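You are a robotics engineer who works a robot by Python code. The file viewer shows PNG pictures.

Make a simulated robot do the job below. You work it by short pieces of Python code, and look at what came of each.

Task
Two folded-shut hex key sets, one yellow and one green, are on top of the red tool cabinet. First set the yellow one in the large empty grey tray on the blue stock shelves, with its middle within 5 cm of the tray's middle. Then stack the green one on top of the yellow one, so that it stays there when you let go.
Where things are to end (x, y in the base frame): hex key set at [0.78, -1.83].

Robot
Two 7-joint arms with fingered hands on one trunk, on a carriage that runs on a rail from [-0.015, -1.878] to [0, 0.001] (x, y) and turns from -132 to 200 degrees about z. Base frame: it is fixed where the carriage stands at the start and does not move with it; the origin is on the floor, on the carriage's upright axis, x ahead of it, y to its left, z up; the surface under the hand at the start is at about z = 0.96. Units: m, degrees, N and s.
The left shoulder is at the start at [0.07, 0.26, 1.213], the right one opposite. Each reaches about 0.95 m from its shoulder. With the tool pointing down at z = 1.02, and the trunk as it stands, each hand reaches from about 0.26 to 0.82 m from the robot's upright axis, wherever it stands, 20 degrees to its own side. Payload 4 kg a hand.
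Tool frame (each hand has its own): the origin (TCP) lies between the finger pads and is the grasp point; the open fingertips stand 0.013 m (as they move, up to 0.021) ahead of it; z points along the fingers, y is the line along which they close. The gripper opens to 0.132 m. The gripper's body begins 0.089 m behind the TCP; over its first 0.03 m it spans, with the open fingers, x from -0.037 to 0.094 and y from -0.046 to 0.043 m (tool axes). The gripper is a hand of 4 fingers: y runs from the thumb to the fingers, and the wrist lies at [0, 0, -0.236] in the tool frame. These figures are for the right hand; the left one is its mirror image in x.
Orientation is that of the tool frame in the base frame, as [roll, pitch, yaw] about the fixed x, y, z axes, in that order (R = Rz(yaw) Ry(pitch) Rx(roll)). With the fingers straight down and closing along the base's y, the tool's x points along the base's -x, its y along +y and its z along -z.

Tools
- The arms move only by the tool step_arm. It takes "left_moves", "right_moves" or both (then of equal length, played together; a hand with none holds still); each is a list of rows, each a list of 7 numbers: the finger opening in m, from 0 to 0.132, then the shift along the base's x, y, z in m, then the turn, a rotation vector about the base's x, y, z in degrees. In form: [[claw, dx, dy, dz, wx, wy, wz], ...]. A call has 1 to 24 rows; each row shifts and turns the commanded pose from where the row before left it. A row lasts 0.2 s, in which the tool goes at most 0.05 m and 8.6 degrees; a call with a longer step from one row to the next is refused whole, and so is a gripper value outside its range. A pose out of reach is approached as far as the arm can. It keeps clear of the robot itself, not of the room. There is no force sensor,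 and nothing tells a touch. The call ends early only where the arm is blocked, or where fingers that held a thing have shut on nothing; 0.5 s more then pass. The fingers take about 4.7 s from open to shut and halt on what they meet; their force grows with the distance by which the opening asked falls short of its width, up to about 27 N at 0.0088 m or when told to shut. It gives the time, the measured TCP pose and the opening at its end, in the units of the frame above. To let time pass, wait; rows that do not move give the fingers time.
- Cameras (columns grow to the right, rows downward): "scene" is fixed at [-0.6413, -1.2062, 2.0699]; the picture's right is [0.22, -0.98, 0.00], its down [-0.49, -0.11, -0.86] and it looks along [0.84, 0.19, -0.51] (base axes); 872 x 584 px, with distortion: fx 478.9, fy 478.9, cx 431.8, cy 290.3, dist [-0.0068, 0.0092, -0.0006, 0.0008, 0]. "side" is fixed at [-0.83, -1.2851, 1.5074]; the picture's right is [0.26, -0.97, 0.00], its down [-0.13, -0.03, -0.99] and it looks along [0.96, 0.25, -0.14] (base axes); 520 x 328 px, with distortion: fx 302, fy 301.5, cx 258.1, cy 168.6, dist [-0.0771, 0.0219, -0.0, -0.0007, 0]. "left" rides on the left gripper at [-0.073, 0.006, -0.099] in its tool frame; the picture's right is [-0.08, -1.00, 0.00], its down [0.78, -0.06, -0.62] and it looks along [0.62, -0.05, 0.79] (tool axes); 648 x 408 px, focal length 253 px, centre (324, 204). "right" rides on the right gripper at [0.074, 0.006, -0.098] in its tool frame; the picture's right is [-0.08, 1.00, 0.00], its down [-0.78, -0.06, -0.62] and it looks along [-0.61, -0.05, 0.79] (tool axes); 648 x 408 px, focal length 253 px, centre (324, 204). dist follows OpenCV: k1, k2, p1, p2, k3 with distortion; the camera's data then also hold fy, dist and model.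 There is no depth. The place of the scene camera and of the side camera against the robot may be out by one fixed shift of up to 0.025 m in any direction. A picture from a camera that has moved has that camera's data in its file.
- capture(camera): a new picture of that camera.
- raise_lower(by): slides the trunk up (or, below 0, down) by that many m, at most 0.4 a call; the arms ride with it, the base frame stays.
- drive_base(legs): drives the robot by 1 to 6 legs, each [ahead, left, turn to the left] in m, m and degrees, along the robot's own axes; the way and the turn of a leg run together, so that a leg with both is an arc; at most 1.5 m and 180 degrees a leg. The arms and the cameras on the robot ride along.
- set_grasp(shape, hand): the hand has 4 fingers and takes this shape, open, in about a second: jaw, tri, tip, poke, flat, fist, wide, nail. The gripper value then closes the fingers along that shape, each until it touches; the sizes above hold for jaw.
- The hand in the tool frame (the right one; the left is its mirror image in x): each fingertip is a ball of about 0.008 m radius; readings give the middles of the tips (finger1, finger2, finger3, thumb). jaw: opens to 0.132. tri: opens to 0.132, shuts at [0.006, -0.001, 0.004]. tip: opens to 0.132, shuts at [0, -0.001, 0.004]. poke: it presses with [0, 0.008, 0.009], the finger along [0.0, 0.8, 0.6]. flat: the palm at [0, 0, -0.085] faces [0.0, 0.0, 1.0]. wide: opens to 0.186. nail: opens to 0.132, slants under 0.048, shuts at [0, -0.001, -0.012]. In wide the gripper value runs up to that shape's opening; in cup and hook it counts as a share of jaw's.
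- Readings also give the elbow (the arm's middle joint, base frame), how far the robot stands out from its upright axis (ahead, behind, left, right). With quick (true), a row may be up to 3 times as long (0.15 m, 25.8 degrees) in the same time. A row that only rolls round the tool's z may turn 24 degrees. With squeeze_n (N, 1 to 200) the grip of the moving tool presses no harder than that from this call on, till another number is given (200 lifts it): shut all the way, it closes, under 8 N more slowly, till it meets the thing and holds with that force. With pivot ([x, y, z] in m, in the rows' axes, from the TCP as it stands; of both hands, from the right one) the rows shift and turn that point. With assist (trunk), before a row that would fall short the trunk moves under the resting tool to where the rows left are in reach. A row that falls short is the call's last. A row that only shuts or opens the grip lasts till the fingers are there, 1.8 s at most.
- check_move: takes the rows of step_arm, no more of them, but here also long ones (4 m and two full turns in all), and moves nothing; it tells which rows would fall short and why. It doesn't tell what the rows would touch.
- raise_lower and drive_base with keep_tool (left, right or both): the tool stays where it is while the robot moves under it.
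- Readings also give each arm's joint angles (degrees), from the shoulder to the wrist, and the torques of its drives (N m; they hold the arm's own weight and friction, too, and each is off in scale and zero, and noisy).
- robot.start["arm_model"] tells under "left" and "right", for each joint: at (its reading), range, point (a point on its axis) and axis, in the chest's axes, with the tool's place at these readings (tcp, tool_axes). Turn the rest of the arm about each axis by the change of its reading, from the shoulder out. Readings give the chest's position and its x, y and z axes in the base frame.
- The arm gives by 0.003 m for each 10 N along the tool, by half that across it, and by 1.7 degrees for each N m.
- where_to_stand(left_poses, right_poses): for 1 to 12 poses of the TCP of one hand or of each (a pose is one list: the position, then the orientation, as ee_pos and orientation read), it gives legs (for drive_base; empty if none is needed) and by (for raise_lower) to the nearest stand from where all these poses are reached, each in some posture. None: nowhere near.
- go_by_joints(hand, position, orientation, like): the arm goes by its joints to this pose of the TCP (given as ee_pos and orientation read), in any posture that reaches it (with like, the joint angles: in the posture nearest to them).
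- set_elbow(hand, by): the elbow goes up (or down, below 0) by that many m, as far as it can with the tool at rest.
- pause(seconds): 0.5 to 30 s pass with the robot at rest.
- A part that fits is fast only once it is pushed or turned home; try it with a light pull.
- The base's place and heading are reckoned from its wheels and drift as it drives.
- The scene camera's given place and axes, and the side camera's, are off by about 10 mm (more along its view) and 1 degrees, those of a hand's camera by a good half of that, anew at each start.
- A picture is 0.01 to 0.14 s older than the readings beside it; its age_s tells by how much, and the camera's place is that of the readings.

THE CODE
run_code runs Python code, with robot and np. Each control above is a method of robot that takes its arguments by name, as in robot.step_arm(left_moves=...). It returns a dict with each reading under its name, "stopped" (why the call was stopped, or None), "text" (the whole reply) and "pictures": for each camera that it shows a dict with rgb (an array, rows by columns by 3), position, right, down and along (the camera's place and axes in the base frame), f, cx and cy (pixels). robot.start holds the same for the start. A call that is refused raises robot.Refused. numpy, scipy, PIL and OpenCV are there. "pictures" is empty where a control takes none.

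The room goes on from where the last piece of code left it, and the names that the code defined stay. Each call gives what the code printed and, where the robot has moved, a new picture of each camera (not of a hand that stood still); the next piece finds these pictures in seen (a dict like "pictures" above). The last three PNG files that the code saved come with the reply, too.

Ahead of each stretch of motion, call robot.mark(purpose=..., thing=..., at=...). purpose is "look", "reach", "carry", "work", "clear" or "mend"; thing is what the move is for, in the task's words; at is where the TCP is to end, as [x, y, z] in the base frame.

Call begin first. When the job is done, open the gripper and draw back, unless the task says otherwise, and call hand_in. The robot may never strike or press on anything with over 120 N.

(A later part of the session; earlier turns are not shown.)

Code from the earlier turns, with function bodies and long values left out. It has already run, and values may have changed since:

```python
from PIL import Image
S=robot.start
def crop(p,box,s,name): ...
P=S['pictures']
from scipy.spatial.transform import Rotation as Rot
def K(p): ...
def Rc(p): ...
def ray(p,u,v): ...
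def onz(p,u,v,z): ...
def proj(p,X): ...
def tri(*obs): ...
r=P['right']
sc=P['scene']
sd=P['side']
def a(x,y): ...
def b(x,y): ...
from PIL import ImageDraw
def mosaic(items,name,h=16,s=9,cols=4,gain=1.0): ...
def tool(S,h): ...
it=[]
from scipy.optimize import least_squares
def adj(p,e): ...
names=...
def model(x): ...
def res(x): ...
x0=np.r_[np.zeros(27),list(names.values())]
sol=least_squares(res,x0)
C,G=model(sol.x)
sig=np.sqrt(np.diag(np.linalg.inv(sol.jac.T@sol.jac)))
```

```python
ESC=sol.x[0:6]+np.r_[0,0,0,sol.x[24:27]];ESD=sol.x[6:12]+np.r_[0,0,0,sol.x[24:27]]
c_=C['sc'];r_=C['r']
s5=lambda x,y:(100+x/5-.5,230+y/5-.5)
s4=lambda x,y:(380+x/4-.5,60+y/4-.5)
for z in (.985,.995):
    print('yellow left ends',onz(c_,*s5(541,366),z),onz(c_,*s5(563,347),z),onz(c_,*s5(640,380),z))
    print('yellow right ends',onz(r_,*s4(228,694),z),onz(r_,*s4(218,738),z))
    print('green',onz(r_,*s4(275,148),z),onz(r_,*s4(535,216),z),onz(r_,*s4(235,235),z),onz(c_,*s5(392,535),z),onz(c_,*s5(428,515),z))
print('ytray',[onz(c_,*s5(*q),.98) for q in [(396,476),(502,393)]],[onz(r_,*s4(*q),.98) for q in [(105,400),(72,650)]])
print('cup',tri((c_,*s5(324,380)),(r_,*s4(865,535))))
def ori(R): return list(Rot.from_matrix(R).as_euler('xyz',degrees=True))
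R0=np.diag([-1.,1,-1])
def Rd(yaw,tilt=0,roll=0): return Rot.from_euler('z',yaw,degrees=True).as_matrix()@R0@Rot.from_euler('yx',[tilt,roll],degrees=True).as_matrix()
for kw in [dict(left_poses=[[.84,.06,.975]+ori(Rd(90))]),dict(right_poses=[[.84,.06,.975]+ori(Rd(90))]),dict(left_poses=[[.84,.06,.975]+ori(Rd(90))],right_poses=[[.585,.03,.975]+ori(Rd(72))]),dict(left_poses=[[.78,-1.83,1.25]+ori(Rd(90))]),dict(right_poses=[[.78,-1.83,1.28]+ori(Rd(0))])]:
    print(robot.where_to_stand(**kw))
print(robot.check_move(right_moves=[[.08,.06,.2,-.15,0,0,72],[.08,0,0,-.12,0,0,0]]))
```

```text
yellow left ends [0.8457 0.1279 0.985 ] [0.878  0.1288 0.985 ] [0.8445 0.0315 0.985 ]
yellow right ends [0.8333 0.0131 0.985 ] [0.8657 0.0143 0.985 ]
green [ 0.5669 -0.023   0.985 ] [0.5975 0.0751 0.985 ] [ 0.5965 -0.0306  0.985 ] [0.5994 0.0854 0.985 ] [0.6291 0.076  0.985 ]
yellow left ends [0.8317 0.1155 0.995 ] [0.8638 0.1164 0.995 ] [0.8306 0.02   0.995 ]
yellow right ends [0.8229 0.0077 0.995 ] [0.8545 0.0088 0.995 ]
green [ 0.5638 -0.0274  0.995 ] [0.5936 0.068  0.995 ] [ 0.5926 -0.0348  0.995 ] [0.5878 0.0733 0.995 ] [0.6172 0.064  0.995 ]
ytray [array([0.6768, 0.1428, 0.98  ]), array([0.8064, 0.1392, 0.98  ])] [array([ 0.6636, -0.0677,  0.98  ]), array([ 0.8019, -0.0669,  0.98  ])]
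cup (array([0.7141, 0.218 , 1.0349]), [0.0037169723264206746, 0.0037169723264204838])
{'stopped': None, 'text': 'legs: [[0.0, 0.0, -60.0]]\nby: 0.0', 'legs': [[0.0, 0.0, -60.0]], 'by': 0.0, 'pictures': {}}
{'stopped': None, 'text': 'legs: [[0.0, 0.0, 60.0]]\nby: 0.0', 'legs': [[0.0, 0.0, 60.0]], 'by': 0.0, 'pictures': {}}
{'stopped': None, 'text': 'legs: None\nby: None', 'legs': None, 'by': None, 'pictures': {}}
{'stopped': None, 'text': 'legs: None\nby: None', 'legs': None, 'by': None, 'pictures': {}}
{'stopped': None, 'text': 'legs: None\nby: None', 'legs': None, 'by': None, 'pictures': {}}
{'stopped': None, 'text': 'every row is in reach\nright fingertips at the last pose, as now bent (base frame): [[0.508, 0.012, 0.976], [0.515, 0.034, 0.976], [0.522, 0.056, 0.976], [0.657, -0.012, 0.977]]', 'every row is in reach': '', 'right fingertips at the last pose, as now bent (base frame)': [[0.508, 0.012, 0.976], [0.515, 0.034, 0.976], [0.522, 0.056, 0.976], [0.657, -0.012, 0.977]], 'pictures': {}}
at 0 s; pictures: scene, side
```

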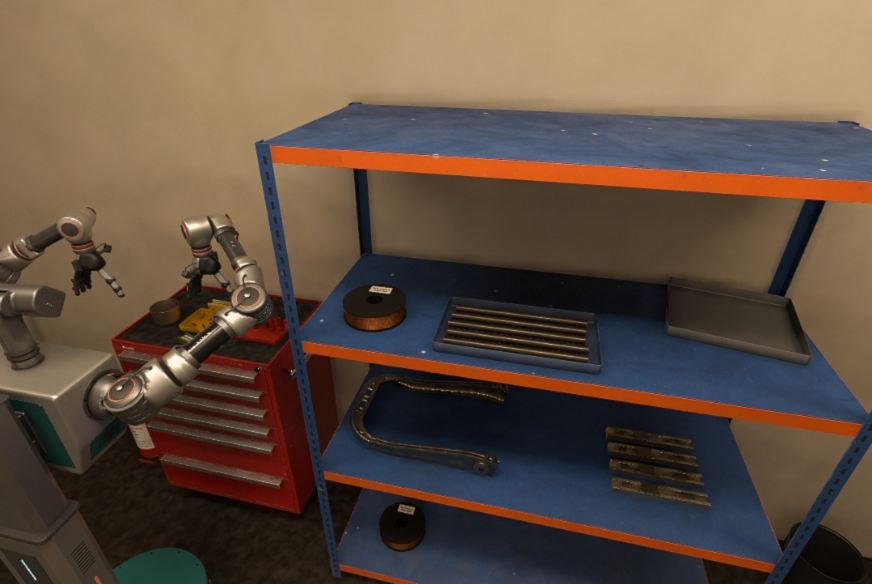

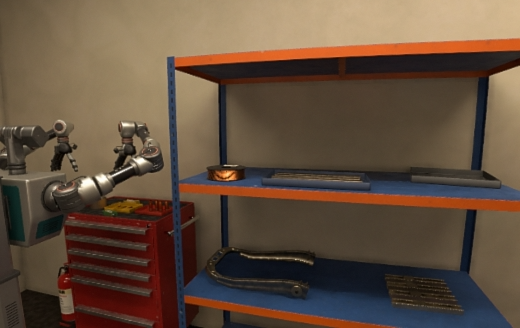

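```python
l_=C['l']
def gcrop(p,box,s,name,g=1.5):
    arr=(255*(p['rgb']/255.)**(1/g)).astype(np.uint8)
    im=Image.fromarray(arr).crop(box); im=im.resize((int(im.width*s),int(im.height*s)),Image.BICUBIC); im.save(name); return im
gcrop(l_,(0,0,648,408),2.2,'a.png')
for q in [(15,0),(72,108),(120,115),(215,190),(222,245),(200,300),(230,302),(245,327),(310,327),(572,308),(620,281)]:
    print(q,onz(l_,*q,0),onz(l_,*q,.4))
AM=S['arm_model']
def fk(h,q):
    m=AM[h];R=np.eye(3);t=np.zeros(3);pts=[];axs=[]
    for i in range(7):
        p=np.array(m['point'][i]);ax=np.array(m['axis'][i]);ax=ax/np.linalg.norm(ax)
        pts.append(R@p+t);axs.append(R@ax)
        Ri=Rot.from_rotvec(ax*np.radians(q[i]-m['at'][i])).as_matrix()
        t=t+R@(p-Ri@p);R=R@Ri
    return R@np.array(m['tcp'])+t,R@np.array(m['tool_axes']).T,np.array(pts),np.array(axs)
for j4 in (2,10,20,30,40,50,60,144):
    q=list(AM['left']['at']);q[3]=j4;pts=fk('left',q)[2];print(j4,np.linalg.norm(pts[5]-pts[1]))
def chest(y0,hd,zc): return np.array([y0*0.015/1.878,y0,zc]),Rot.from_euler('z',hd,degrees=True).as_matrix()
def ik(h,p,R,ch,q0,w=.002):
    c,Rc_=ch;pl=Rc_.T@(np.array(p)-c);Rl=Rc_.T@R
    rg=np.array(AM[h]['range'],float);q0=np.clip(q0,rg[:,0]+.01,rg[:,1]-.01)
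    def f(q):
        t,Rr,_,_=fk(h,q);return np.r_[(t-pl)*100,Rot.from_matrix(Rr@Rl.T).as_rotvec()*30,(q-q0)*w]
    s=least_squares(f,q0,bounds=(rg[:,0],rg[:,1]));pts=fk(h,s.x)[2]
    return s.x,np.linalg.norm(s.fun[:6]),pts@Rc_.T+c
qL=np.array(S['left_joint angles']);qR=np.array(S['right_joint angles'])
for yaw in (73,-107): print('L green',yaw,ik('left',[.598,.027,.975],Rd(yaw),chest(0,0,1.213),qL+[0,0,0,0,0,0,yaw])[:2])
for hd in (35,40,45,50,55,60):
    q,e,pts=ik('right',[.853,.07,.975],Rd(90),chest(0,hd,1.213),qR-[0,0,0,0,0,0,60]);print('R yellow',hd,q.round(),round(e,3),pts[3])
```

```text
(15, 0) [0.4389 1.4801 0.    ] [0.4633 1.0996 0.4   ]
(72, 108) [-0.0051  1.4786  0.    ] [0.1499 1.0985 0.4   ]
(120, 115) [-0.0232  1.2417  0.    ] [0.1371 0.9314 0.4   ]
(215, 190) [-0.4805  0.8257  0.    ] [-0.1856  0.6378  0.4   ]
(222, 245) [-1.0089  0.8688  0.    ] [-0.5584  0.6682  0.4   ]
(200, 300) [-1.8158  1.2137  0.    ] [-1.1279  0.9116  0.4   ]
(230, 302) [-1.8283  0.9284  0.    ] [-1.1366  0.7103  0.4   ]
(245, 327) [-2.3246  0.839   0.    ] [-1.4869  0.6472  0.4   ]
(310, 327) [-2.2664  0.1254  0.    ] [-1.4458  0.1436  0.4   ]
(572, 308) [-1.6628 -2.4741  0.    ] [-1.0199 -1.6908  0.4   ]
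(620, 281) [-1.2006 -2.5937  0.    ] [-0.6937 -1.7752  0.4   ]
2 0.705877502046975
10 0.7032696171209007
20 0.6952184027558529
30 0.6819034336434279
40 0.6634276829240502
50 0.6399342603343968
60 0.6116055758522512
144 0.22255441464396358
L green 73 (array([ 90.4519,  13.6932, -91.0947,  69.4169, -89.2359,  89.2252,
        38.7128]), np.float64(0.0005363327956443164))
L green -107 (array([  90.4526,   13.6825,  -91.0961,   69.3956,  -89.2346,   89.2245,
       -141.2978]), np.float64(0.0005368577330970158))
R yellow 35 [ 90.  31. -91.  23. -89.  90.  28.] 0.003 [ 0.5761 -0.1135  1.213 ]
R yellow 40 [ 90.  42. -91.  36. -89.  90.  33.] 0.002 [ 0.595  -0.1392  1.2131]
R yellow 45 [ 90.  53. -91.  44. -90.  90.  37.] 0.001 [ 0.6075 -0.1537  1.2132]
R yellow 50 [ 90.  62. -91.  51. -89.  90.  39.] 0.001 [ 0.6158 -0.1624  1.2138]
R yellow 55 [ 91.  71. -92.  56. -89.  89.  40.] 0.001 [ 0.6204 -0.167   1.2147]
R yellow 60 [ 93.  80. -94.  60. -89.  89.  40.] 0.001 [ 0.6218 -0.1684  1.2153]
at 0 s; pictures: a.png
```

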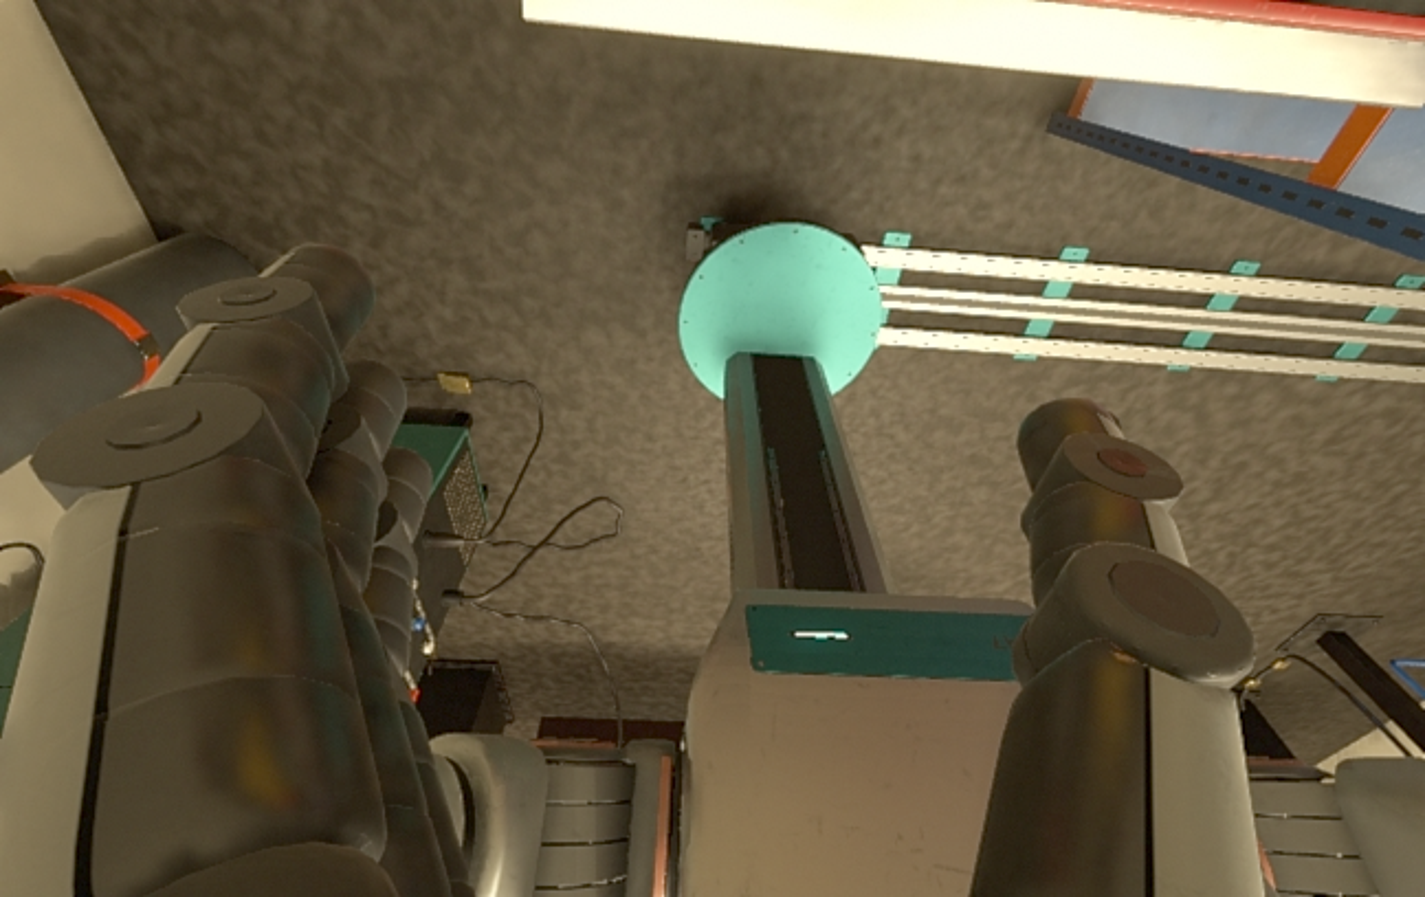

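```python
ST=dict(S)
def upd(o,show=True):
    ST.update({k:v for k,v in o.items() if k not in('pictures','text')})
    if show:
        print('stopped:',o['stopped'])
        for k in o:
            if k not in('pictures','text','stopped','chest axes'): print(k,o[k])
    return o
def ease(n,e=.3):
    t=(np.arange(n)+.5)/n; v=np.minimum(1,np.minimum(t,1-t)/e); v=np.sin(v*np.pi/2); return v/v.sum()
def rows_to(h,p,R,w,via=None,n=None,vmax=.045,wmax=8.,w0=None):
    p0,R0_=tool(ST,h); p=np.array(p,float)
    rv=np.zeros(3) if R is None else Rot.from_matrix(R@R0_.T).as_rotvec(degrees=True)
    ctrl=np.array([p0]+[np.array(v,float) for v in (via or [])]+[p])
    ts=np.linspace(0,1,400); from math import comb
    k=len(ctrl)-1; path=sum(comb(k,i)*((1-ts)**(k-i)*ts**i)[:,None]*ctrl[i] for i in range(k+1))
    L=np.r_[0,np.cumsum(np.linalg.norm(np.diff(path,axis=0),axis=1))]
    if n is None:
        n=2
        while ease(n).max()*L[-1]>vmax or ease(n).max()*np.linalg.norm(rv)>wmax: n+=1
    f=ease(n); s=np.r_[0,np.cumsum(f)]*L[-1]
    pts=np.array([np.interp(s,L,path[:,j]) for j in range(3)]).T
    return [[float(w)]+[float(x) for x in np.r_[pts[i+1]-pts[i],rv*f[i]]] for i in range(n)]
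tg=[.598,.027,1.045]
rows=rows_to('left',tg,Rd(73),.066,via=[[.57,.06,1.17]])
print(len(rows),robot.check_move(left_moves=rows)['text'])
robot.mark(purpose='reach',thing='green hex key set',at=[.598,.027,.977])
o=upd(robot.step_arm(left_moves=rows))
```

```text
12 every row is in reach
left fingertips at the last pose, as now bent (base frame): [[0.534, 0.071, 1.039], [0.527, 0.049, 1.039], [0.52, 0.027, 1.039], [0.671, 0.005, 1.04]]
stopped: None
t 2.9
left_ee_pos [0.5977, 0.026, 1.0432]
left_orientation [179.7, 0.3, -106.9]
left_width 0.0655
left_shape jaw
left_fingertips [[-0.0237, 0.0405, 0.0046], [0.0012, 0.0409, 0.0044], [0.0234, 0.0409, 0.004], [0.0004, -0.0428, 0.0043]]
left_joint angles [104.8, 12.5, -104.8, 68.7, -72.4, 85.3, 36.6]
left_joint torques [23.38, 0.29, 10.48, -3.97, 0.9, 0.1, 0.04]
left_elbow [0.4292, 0.3102, 1.2985]
right_ee_pos [0.5253, -0.1887, 1.2509]
right_orientation [-180.0, 0.0, -179.9]
right_width 0.132
right_shape jaw
right_fingertips [[0.023, 0.074, 0.005], [0.0001, 0.0735, 0.0049], [-0.0232, 0.0744, 0.0053], [0.0003, -0.0755, 0.0038]]
right_joint angles [111.7, 33.8, -79.0, 80.7, -74.5, 115.1, 142.2]
right_joint torques [19.57, -0.85, 6.13, -4.95, 0.68, -0.17, 0.21]
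right_elbow [0.3717, -0.447, 1.3379]
left joints allow a turn about the tool's z of [210.0, -140.0]
trunk travel left (down, up) [-0.69, 0.25]
robot x, y, heading [0.0017, -0.0014, -0.2]
stands out [0.699, 0.219, 0.391, 2.088]
chest position [-0.0, -0.0014, 1.213]
at 3 s; pictures: scene, left, side
```

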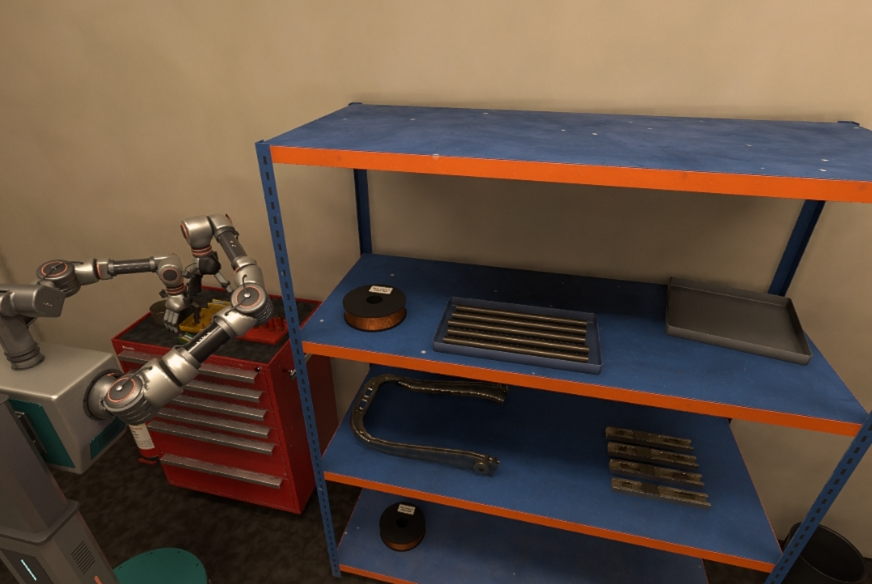

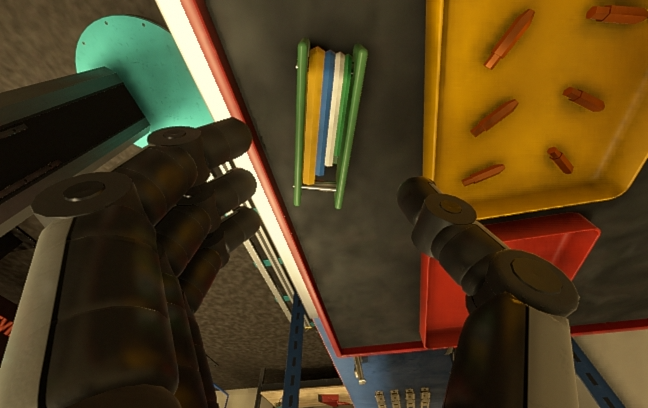

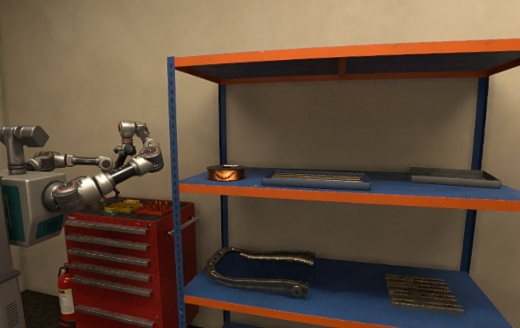

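```python
L1=seen['left']; ST1=dict(ST)
gcrop(L1,(270,25,390,225),6,'a.png',1.3)
R1=robot.capture(camera='right')['pictures']['right']
gcrop(r,(425,80,525,135),12,'b.png',1.5)
p0,R0_=tool(ST,'left')
mosaic([(L1,*proj(L1,p0+R0_@np.array(t))[0],'tip') for t in ST['left_fingertips']],'c.png',h=32,s=4,gain=1.6)
print(tri((L1,296,67),(r_,503,108)), tri((L1,292.5,187),(r_,454,94)))
for z in (.98,.985,.99):
    print(z,[onz(L1,u,v,z) for u,v in [(303,42),(361,45),(297,206),(338,208)]])
```

```text
(array([0.592 , 0.0717, 0.9669]), [0.0036326031449997347, 0.0036326031449997694]) (array([ 0.565 , -0.0093,  0.9737]), [0.0028374603737602484, 0.002837460373760299])
0.98 [array([0.5979, 0.0863, 0.98  ]), array([0.6287, 0.078 , 0.98  ]), array([ 0.5625, -0.0227,  0.98  ]), array([ 0.5951, -0.0321,  0.98  ])]
0.985 [array([0.5984, 0.0866, 0.985 ]), array([0.6282, 0.0786, 0.985 ]), array([ 0.5641, -0.0191,  0.985 ]), array([ 0.5956, -0.0281,  0.985 ])]
0.99 [array([0.5988, 0.087 , 0.99  ]), array([0.6277, 0.0792, 0.99  ]), array([ 0.5656, -0.0154,  0.99  ]), array([ 0.5962, -0.0241,  0.99  ])]
at 3 s; pictures: a.png, b.png, c.png
```

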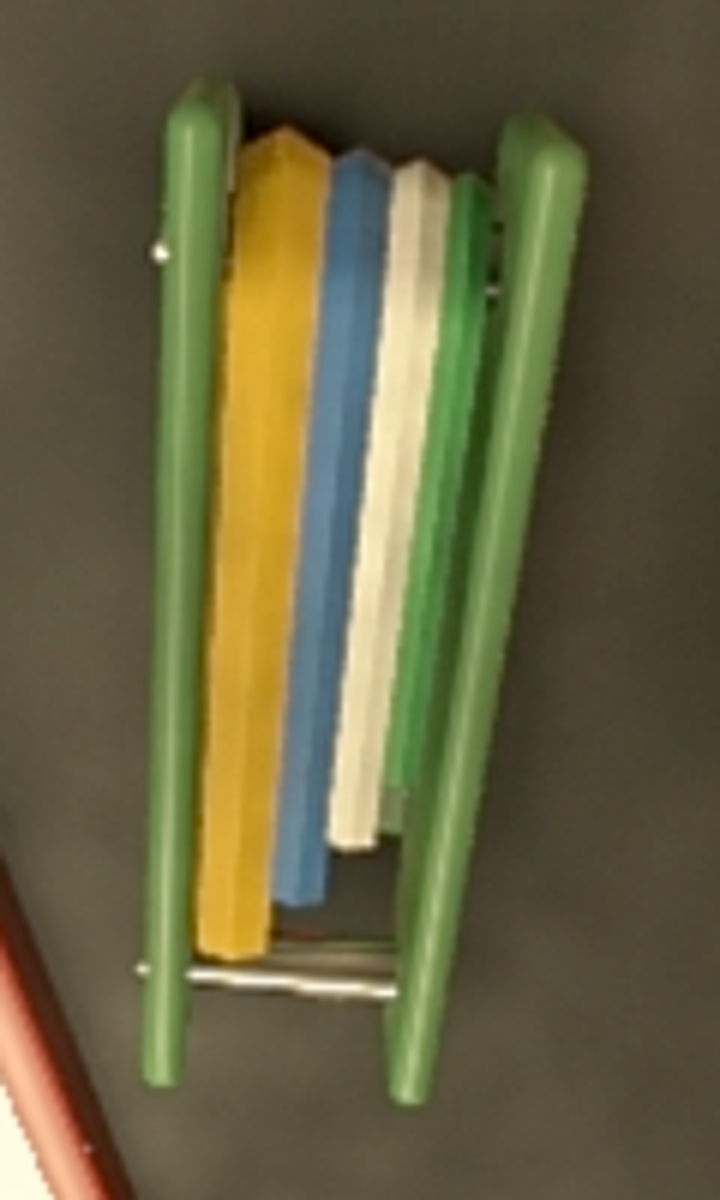

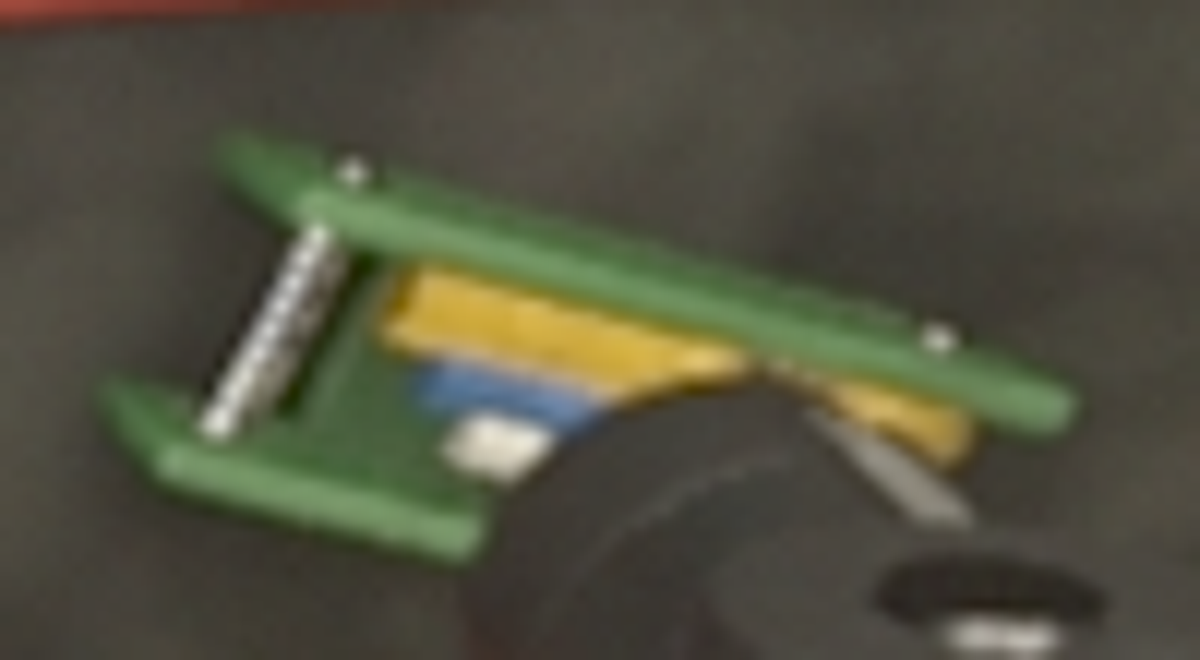

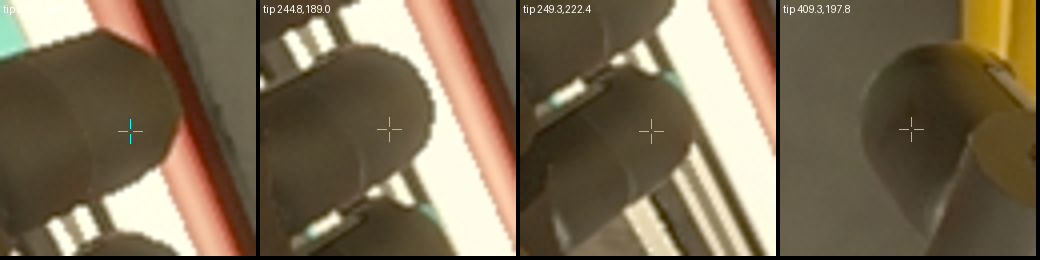

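```python
rows=rows_to('left',[.596,.027,.978],Rd(72.6),.056,n=5)
rows+=[[0.0,0,0,0,0,0,0]]
robot.mark(purpose='reach',thing='green hex key set',at=[.596,.027,.978])
o=upd(robot.step_arm(left_moves=rows,squeeze_n=20))
```

```text
stopped: None
t 5.9
left_ee_pos [0.5967, 0.0282, 0.9777]
left_orientation [179.9, 0.0, -107.5]
left_width 0.0315
left_shape jaw
left_fingertips [[-0.0227, 0.0224, 0.0049], [0.0002, 0.0226, 0.005], [0.0226, 0.0229, 0.005], [-0.0001, -0.0258, 0.0034]]
left_joint angles [99.6, 13.0, -106.6, 70.2, -76.0, 79.9, 37.0]
left_joint torques [23.59, -0.58, 9.89, -3.83, 0.98, 0.05, 0.03]
left_elbow [0.4339, 0.312, 1.264]
right_ee_pos [0.5255, -0.1886, 1.2509]
right_orientation [-180.0, 0.0, -179.9]
right_width 0.132
right_shape jaw
right_fingertips [[0.023, 0.074, 0.005], [0.0001, 0.0735, 0.0049], [-0.0232, 0.0744, 0.0053], [0.0003, -0.0755, 0.0038]]
right_joint angles [111.7, 33.8, -79.0, 80.7, -74.5, 115.1, 142.2]
right_joint torques [19.99, -1.66, 6.24, -5.23, 0.67, -0.11, 0.24]
right_elbow [0.3717, -0.447, 1.3379]
left joints allow a turn about the tool's z of [210.0, -150.0]
trunk travel left (down, up) [-0.69, 0.25]
robot x, y, heading [0.0017, -0.0014, -0.2]
stands out [0.701, 0.219, 0.396, 2.088]
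chest position [0.0002, -0.0013, 1.213]
at 6 s; pictures: scene, left, side
```

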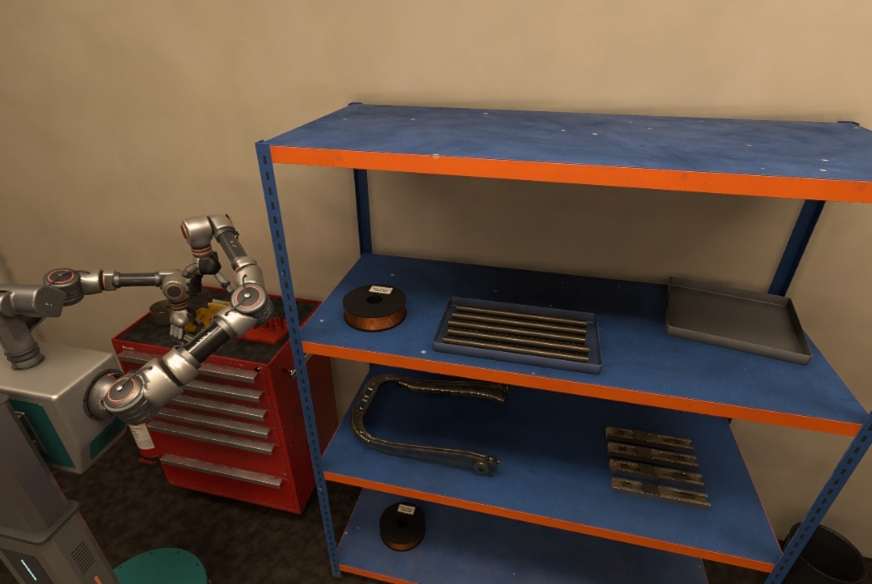

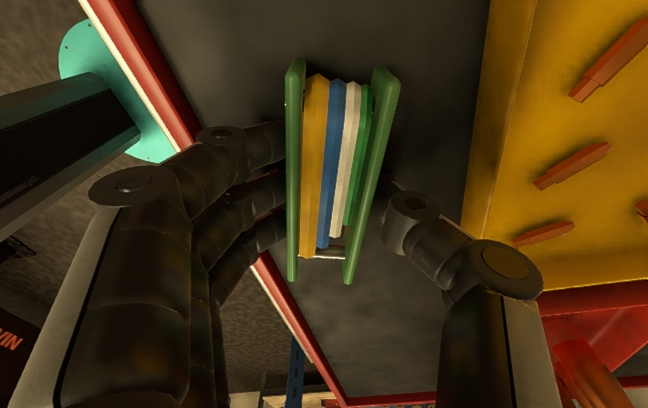

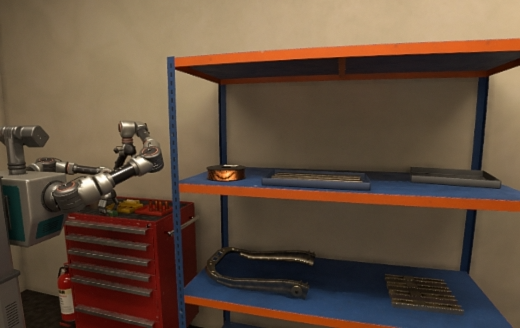

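```python
L2=seen['left']; ST2=dict(ST)
gcrop(L2,(265,45,415,295),5,'a.png',1.4)
rows=rows_to('left',[.42,.22,1.115],Rd(90),0.0,via=[[.5967,.0282,1.08],[.57,.05,1.115]],vmax=.04)
print(len(rows),robot.check_move(left_moves=rows)['text'])
robot.mark(purpose='carry',thing='green hex key set',at=[.42,.22,1.115])
o=upd(robot.step_arm(left_moves=rows))
```

```text
11 every row is in reach
left fingertips at the last pose, as now bent (base frame): [[0.396, 0.243, 1.111], [0.396, 0.22, 1.111], [0.396, 0.197, 1.111], [0.444, 0.22, 1.114]]
stopped: None
t 8.6
left_ee_pos [0.4187, 0.2195, 1.1164]
left_orientation [-179.7, -0.3, -89.8]
left_width 0.0311
left_shape jaw
left_fingertips [[-0.0227, 0.0224, 0.0049], [0.0002, 0.0226, 0.005], [0.0226, 0.0229, 0.005], [-0.0001, -0.0258, 0.0034]]
left_joint angles [118.6, 51.2, -101.7, 115.6, -69.6, 91.9, 63.1]
left_joint torques [16.87, -5.25, 10.18, -5.1, 0.98, 0.03, 0.11]
left_elbow [0.2976, 0.5343, 1.3317]
right_ee_pos [0.5257, -0.1886, 1.2508]
right_orientation [-180.0, 0.0, -179.9]
right_width 0.132
right_shape jaw
right_fingertips [[0.023, 0.074, 0.005], [0.0001, 0.0735, 0.0049], [-0.0232, 0.0744, 0.0053], [0.0003, -0.0755, 0.0038]]
right_joint angles [111.8, 33.8, -79.0, 80.6, -74.5, 115.2, 142.1]
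right_joint torques [20.12, -2.14, 6.2, -5.4, 0.66, -0.1, 0.25]
right_elbow [0.3717, -0.447, 1.3379]
left joints allow a turn about the tool's z of [240.0, -110.0]
trunk travel left (down, up) [-0.69, 0.25]
robot x, y, heading [0.0017, -0.0014, -0.2]
stands out [0.632, 0.219, 0.605, 2.088]
chest position [-0.0003, -0.0001, 1.2134]
at 9 s; pictures: scene, left, side, a.png
```

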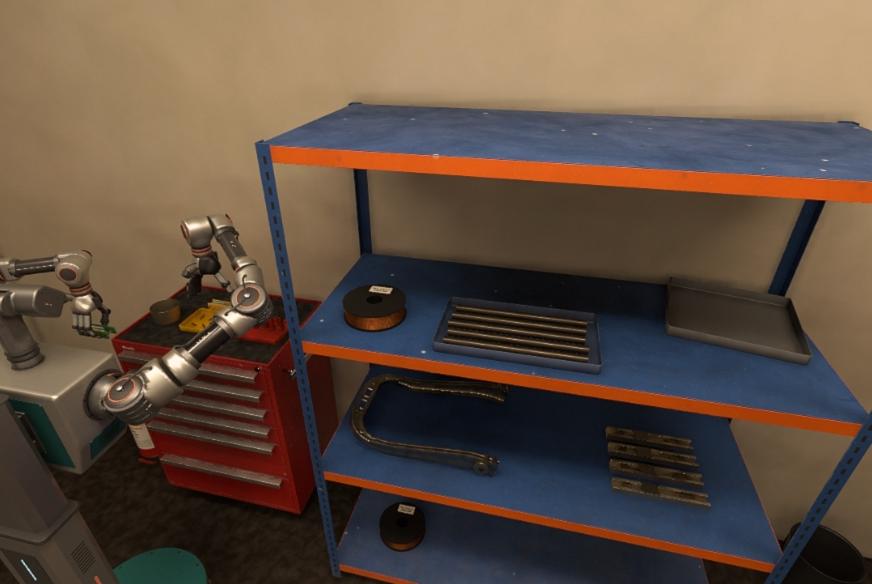

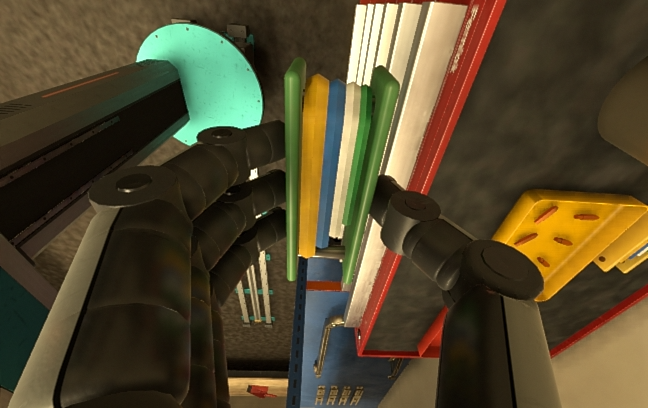

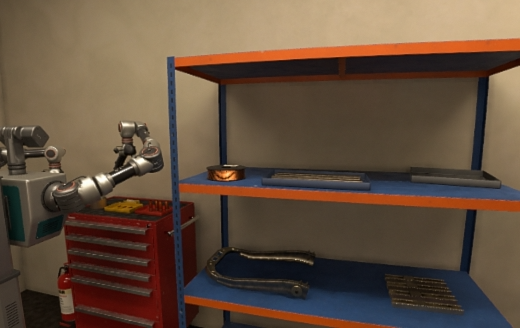

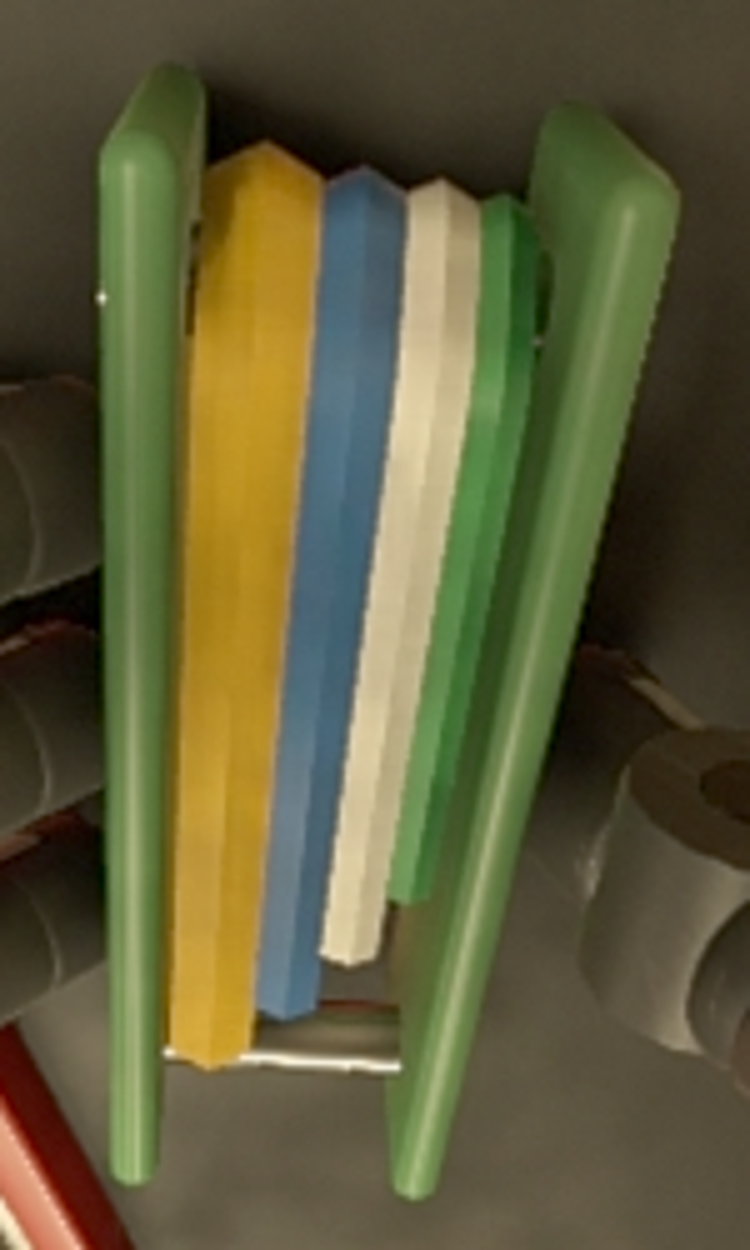

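```python
L3=seen['left']; ST3=dict(ST)
robot.mark(purpose='reach',thing='yellow hex key set',at=[.853,.07,.978])
o=upd(robot.drive_base(legs=[[0,0,47]]))
rows=rows_to('right',[.853,.07,1.05],Rd(90),.056,via=[[.80,.10,1.2]],n=14)
ck=robot.check_move(right_moves=rows)['text'];print(len(rows),ck, max(np.linalg.norm(x[1:4]) for x in rows))
R2=o['pictures'].get('right'); STR2=dict(ST)
if o['stopped'] is None and ck.startswith('every row'):
    o=upd(robot.step_arm(right_moves=rows))
```

```text
stopped: None
t 11.0
left_ee_pos [0.116, 0.4579, 1.1162]
left_orientation [-179.9, -0.2, -42.1]
left_width 0.0311
left_shape jaw
left_fingertips [[-0.0227, 0.0224, 0.0049], [0.0002, 0.0226, 0.005], [0.0226, 0.0229, 0.005], [-0.0001, -0.0258, 0.0034]]
left_joint angles [118.6, 51.1, -101.8, 115.6, -69.6, 91.9, 63.0]
left_joint torques [16.92, -5.3, 10.24, -5.48, 1.06, -0.02, -0.01]
left_elbow [-0.1935, 0.5801, 1.3314]
right_ee_pos [0.4919, 0.2622, 1.2506]
right_orientation [-180.0, 0.1, -132.2]
right_width 0.132
right_shape jaw
right_fingertips [[0.023, 0.074, 0.005], [0.0001, 0.0735, 0.0049], [-0.0232, 0.0744, 0.0053], [0.0003, -0.0755, 0.0038]]
right_joint angles [111.8, 33.7, -79.0, 80.5, -74.5, 115.2, 142.1]
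right_joint torques [19.49, -0.43, 6.51, -5.07, 0.66, -0.14, 0.25]
right_elbow [0.5755, -0.0217, 1.3415]
trunk travel left (down, up) [-0.69, 0.25]
robot x, y, heading [-0.001, -0.0012, 47.7]
stands out [0.632, 1.638, 0.606, 1.481]
chest position [0.0002, -0.0007, 1.2141]
14 every row is in reach
right fingertips at the last pose, as now bent (base frame): [[0.779, 0.047, 1.045], [0.779, 0.07, 1.045], [0.779, 0.093, 1.045], [0.928, 0.069, 1.046]] 0.04319061049516753
stopped: None
t 14.2
left_ee_pos [0.1165, 0.4575, 1.1164]
left_orientation [-179.9, -0.1, -42.2]
left_width 0.0314
left_shape jaw
left_fingertips [[-0.0227, 0.0224, 0.0049], [0.0002, 0.0226, 0.005], [0.0226, 0.0229, 0.005], [-0.0001, -0.0258, 0.0034]]
left_joint angles [118.6, 51.1, -101.7, 115.5, -69.5, 92.0, 63.0]
left_joint torques [15.98, -4.79, 10.29, -4.94, 1.0, -0.15, 0.06]
left_elbow [-0.1958, 0.5782, 1.3286]
right_ee_pos [0.8536, 0.07, 1.0501]
right_orientation [179.8, -0.2, -90.3]
right_width 0.0558
right_shape jaw
right_fingertips [[0.0231, 0.0358, 0.0053], [0.0, 0.0356, 0.0043], [-0.0233, 0.0358, 0.0055], [-0.0003, -0.0383, 0.0038]]
right_joint angles [105.4, 56.2, -107.0, 46.0, -81.1, 93.2, 36.9]
right_joint torques [18.93, -4.86, 5.81, -4.33, 0.62, -0.14, 0.26]
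right_elbow [0.6061, -0.157, 1.2626]
right joints allow a turn about the tool's z of [130.0, -210.0]
trunk travel left (down, up) [-0.69, 0.25]
robot x, y, heading [-0.001, -0.0012, 47.7]
stands out [0.683, 1.638, 0.605, 1.481]
chest position [0.0006, 0.0005, 1.2125]
at 14 s; pictures: scene, right, left, side
```

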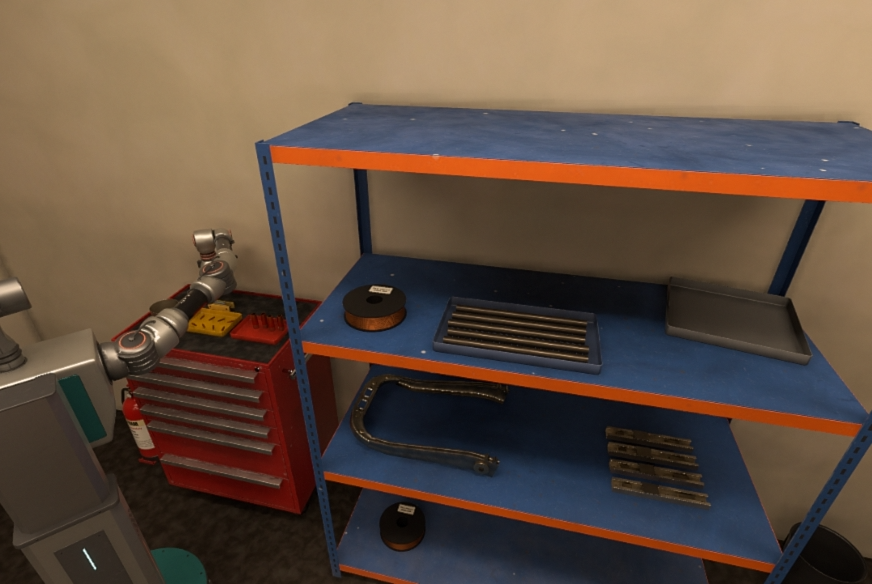

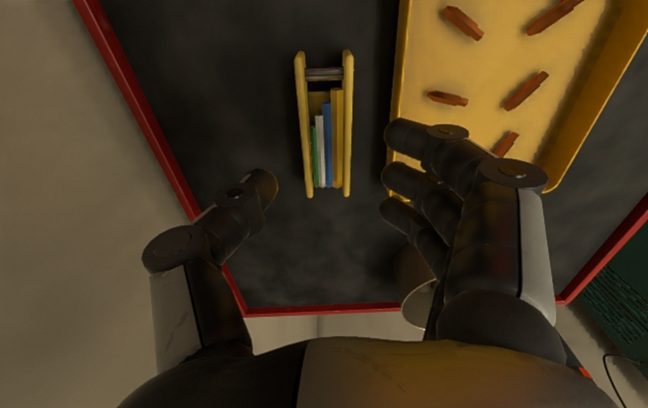

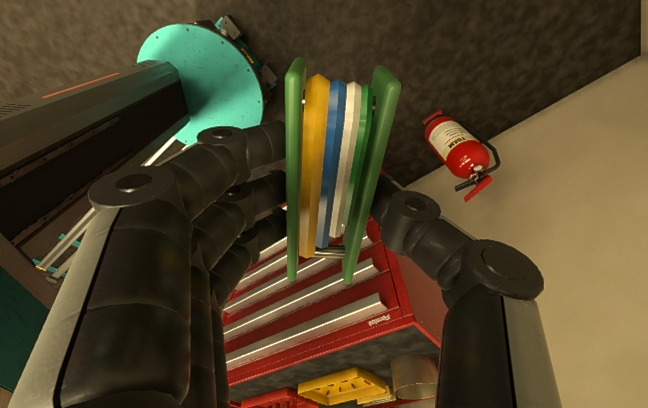

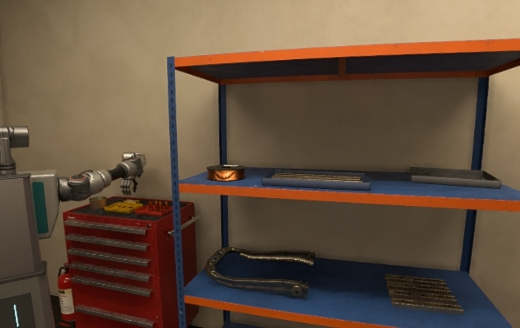

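```python
R3=seen['right']; STR3=dict(ST)
gcrop(R3,(270,35,430,235),6,'a.png',1.4)
p0,R0_=tool(ST,'right')
mosaic([(R3,*proj(R3,p0+R0_@np.array(t))[0],'tip') for t in ST['right_fingertips']],'c.png',h=32,s=4,gain=1.8)
gcrop(r,(390,195,460,255),14,'b.png',1.4)
for z in (.98,.985,.99):
    print(z,[onz(R3,u,v,z) for u,v in [(299,56),(349,54),(310,197),(346.5,196)]])
for z in (.96,.97,.975,.98,.985):
    print('tray',z,[onz(R3,u,v,z) for u,v in [(398,20),(390,115),(408,20),(399,115)]])
print(tri((R3,356,68),(r_,442,227.5)))
```

```text
0.98 [array([0.8643, 0.0167, 0.98  ]), array([0.8352, 0.0181, 0.98  ]), array([0.8697, 0.1187, 0.98  ]), array([0.8395, 0.1202, 0.98  ])]
0.985 [array([0.8638, 0.0161, 0.985 ]), array([0.8356, 0.0174, 0.985 ]), array([0.8691, 0.115 , 0.985 ]), array([0.8397, 0.1165, 0.985 ])]
0.99 [array([0.8633, 0.0155, 0.99  ]), array([0.836 , 0.0168, 0.99  ]), array([0.8685, 0.1114, 0.99  ]), array([0.84  , 0.1128, 0.99  ])]
tray 0.96 [array([0.8036, 0.0054, 0.96  ]), array([0.804 , 0.0629, 0.96  ]), array([0.7976, 0.0059, 0.96  ]), array([0.7973, 0.0634, 0.96  ])]
tray 0.97 [array([0.806 , 0.0048, 0.97  ]), array([0.8064, 0.0593, 0.97  ]), array([0.8003, 0.0053, 0.97  ]), array([0.8   , 0.0598, 0.97  ])]
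tray 0.975 [array([0.8072, 0.0046, 0.975 ]), array([0.8075, 0.0575, 0.975 ]), array([0.8016, 0.005 , 0.975 ]), array([0.8014, 0.058 , 0.975 ])]
tray 0.98 [array([0.8083, 0.0043, 0.98  ]), array([0.8087, 0.0557, 0.98  ]), array([0.8029, 0.0047, 0.98  ]), array([0.8027, 0.0562, 0.98  ])]
tray 0.985 [array([0.8095, 0.004 , 0.985 ]), array([0.8099, 0.0539, 0.985 ]), array([0.8043, 0.0045, 0.985 ]), array([0.8041, 0.0544, 0.985 ])]
(array([0.8304, 0.0273, 0.9731]), [0.0003100086673634845, 0.00031000866736349386])
at 14 s; pictures: a.png, c.png, b.png
```

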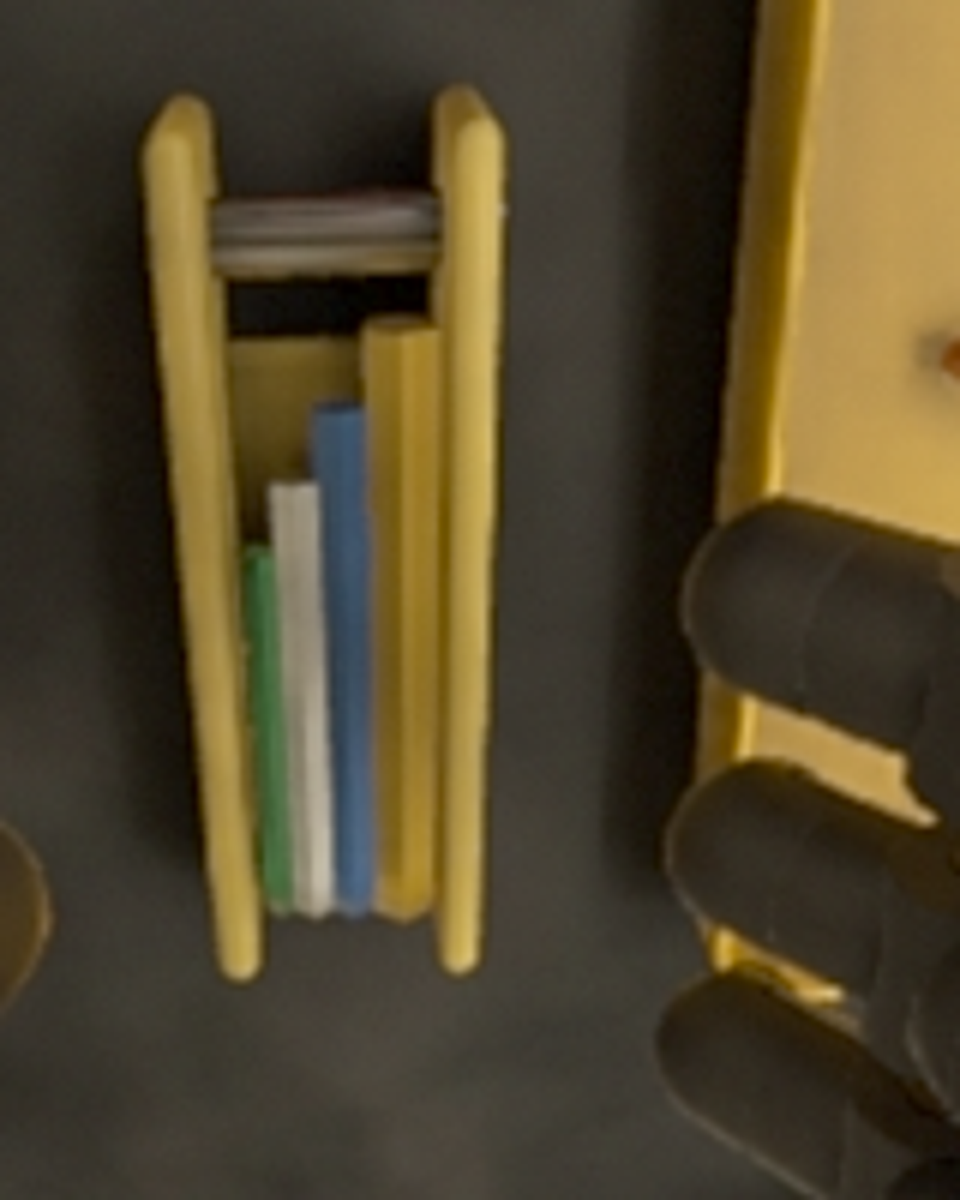

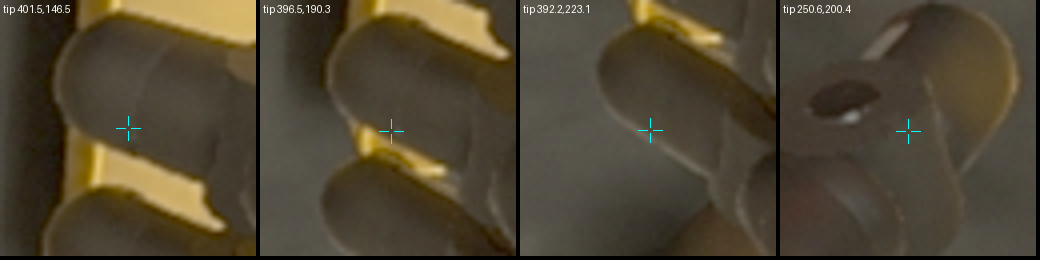

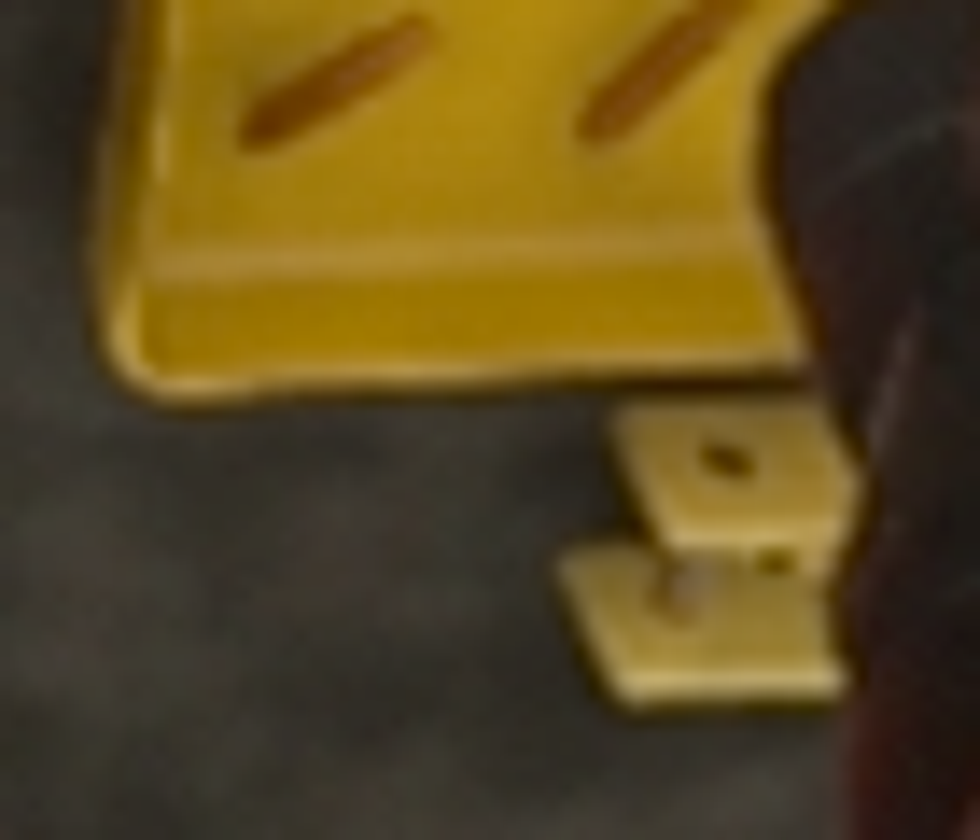

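```python
rows=rows_to('right',[.854,.072,.978],Rd(87.4),.045,n=6)
rows+=[[0.0,0,0,0,0,0,0]]
robot.mark(purpose='reach',thing='yellow hex key set',at=[.854,.072,.978])
o=upd(robot.step_arm(right_moves=rows,squeeze_n=20))
```

```text
stopped: None
t 17.0
left_ee_pos [0.1169, 0.4579, 1.1158]
left_orientation [-179.9, -0.1, -42.2]
left_width 0.0314
left_shape jaw
left_fingertips [[-0.0227, 0.0224, 0.0049], [0.0002, 0.0226, 0.005], [0.0226, 0.0229, 0.005], [-0.0001, -0.0258, 0.0034]]
left_joint angles [118.6, 51.1, -101.7, 115.5, -69.5, 92.0, 63.0]
left_joint torques [16.61, -4.84, 10.07, -4.56, 1.0, 0.0, 0.03]
left_elbow [-0.1926, 0.5787, 1.3284]
right_ee_pos [0.8542, 0.0721, 0.9791]
right_orientation [-179.7, 0.2, -92.5]
right_width 0.031
right_shape jaw
right_fingertips [[0.0224, 0.0239, 0.0053], [0.0003, 0.0232, 0.0052], [-0.0234, 0.0233, 0.0049], [-0.0001, -0.0253, 0.0036]]
right_joint angles [97.9, 57.2, -106.3, 48.0, -80.3, 85.4, 40.0]
right_joint torques [18.6, -3.43, 5.71, -4.36, 0.78, -0.06, 0.25]
right_elbow [0.6149, -0.1581, 1.2337]
right joints allow a turn about the tool's z of [130.0, -210.0]
trunk travel left (down, up) [-0.69, 0.25]
robot x, y, heading [-0.001, -0.0012, 47.7]
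stands out [0.68, 1.638, 0.604, 1.481]
chest position [0.0009, 0.0003, 1.2125]
at 17 s; pictures: scene, right, side
```

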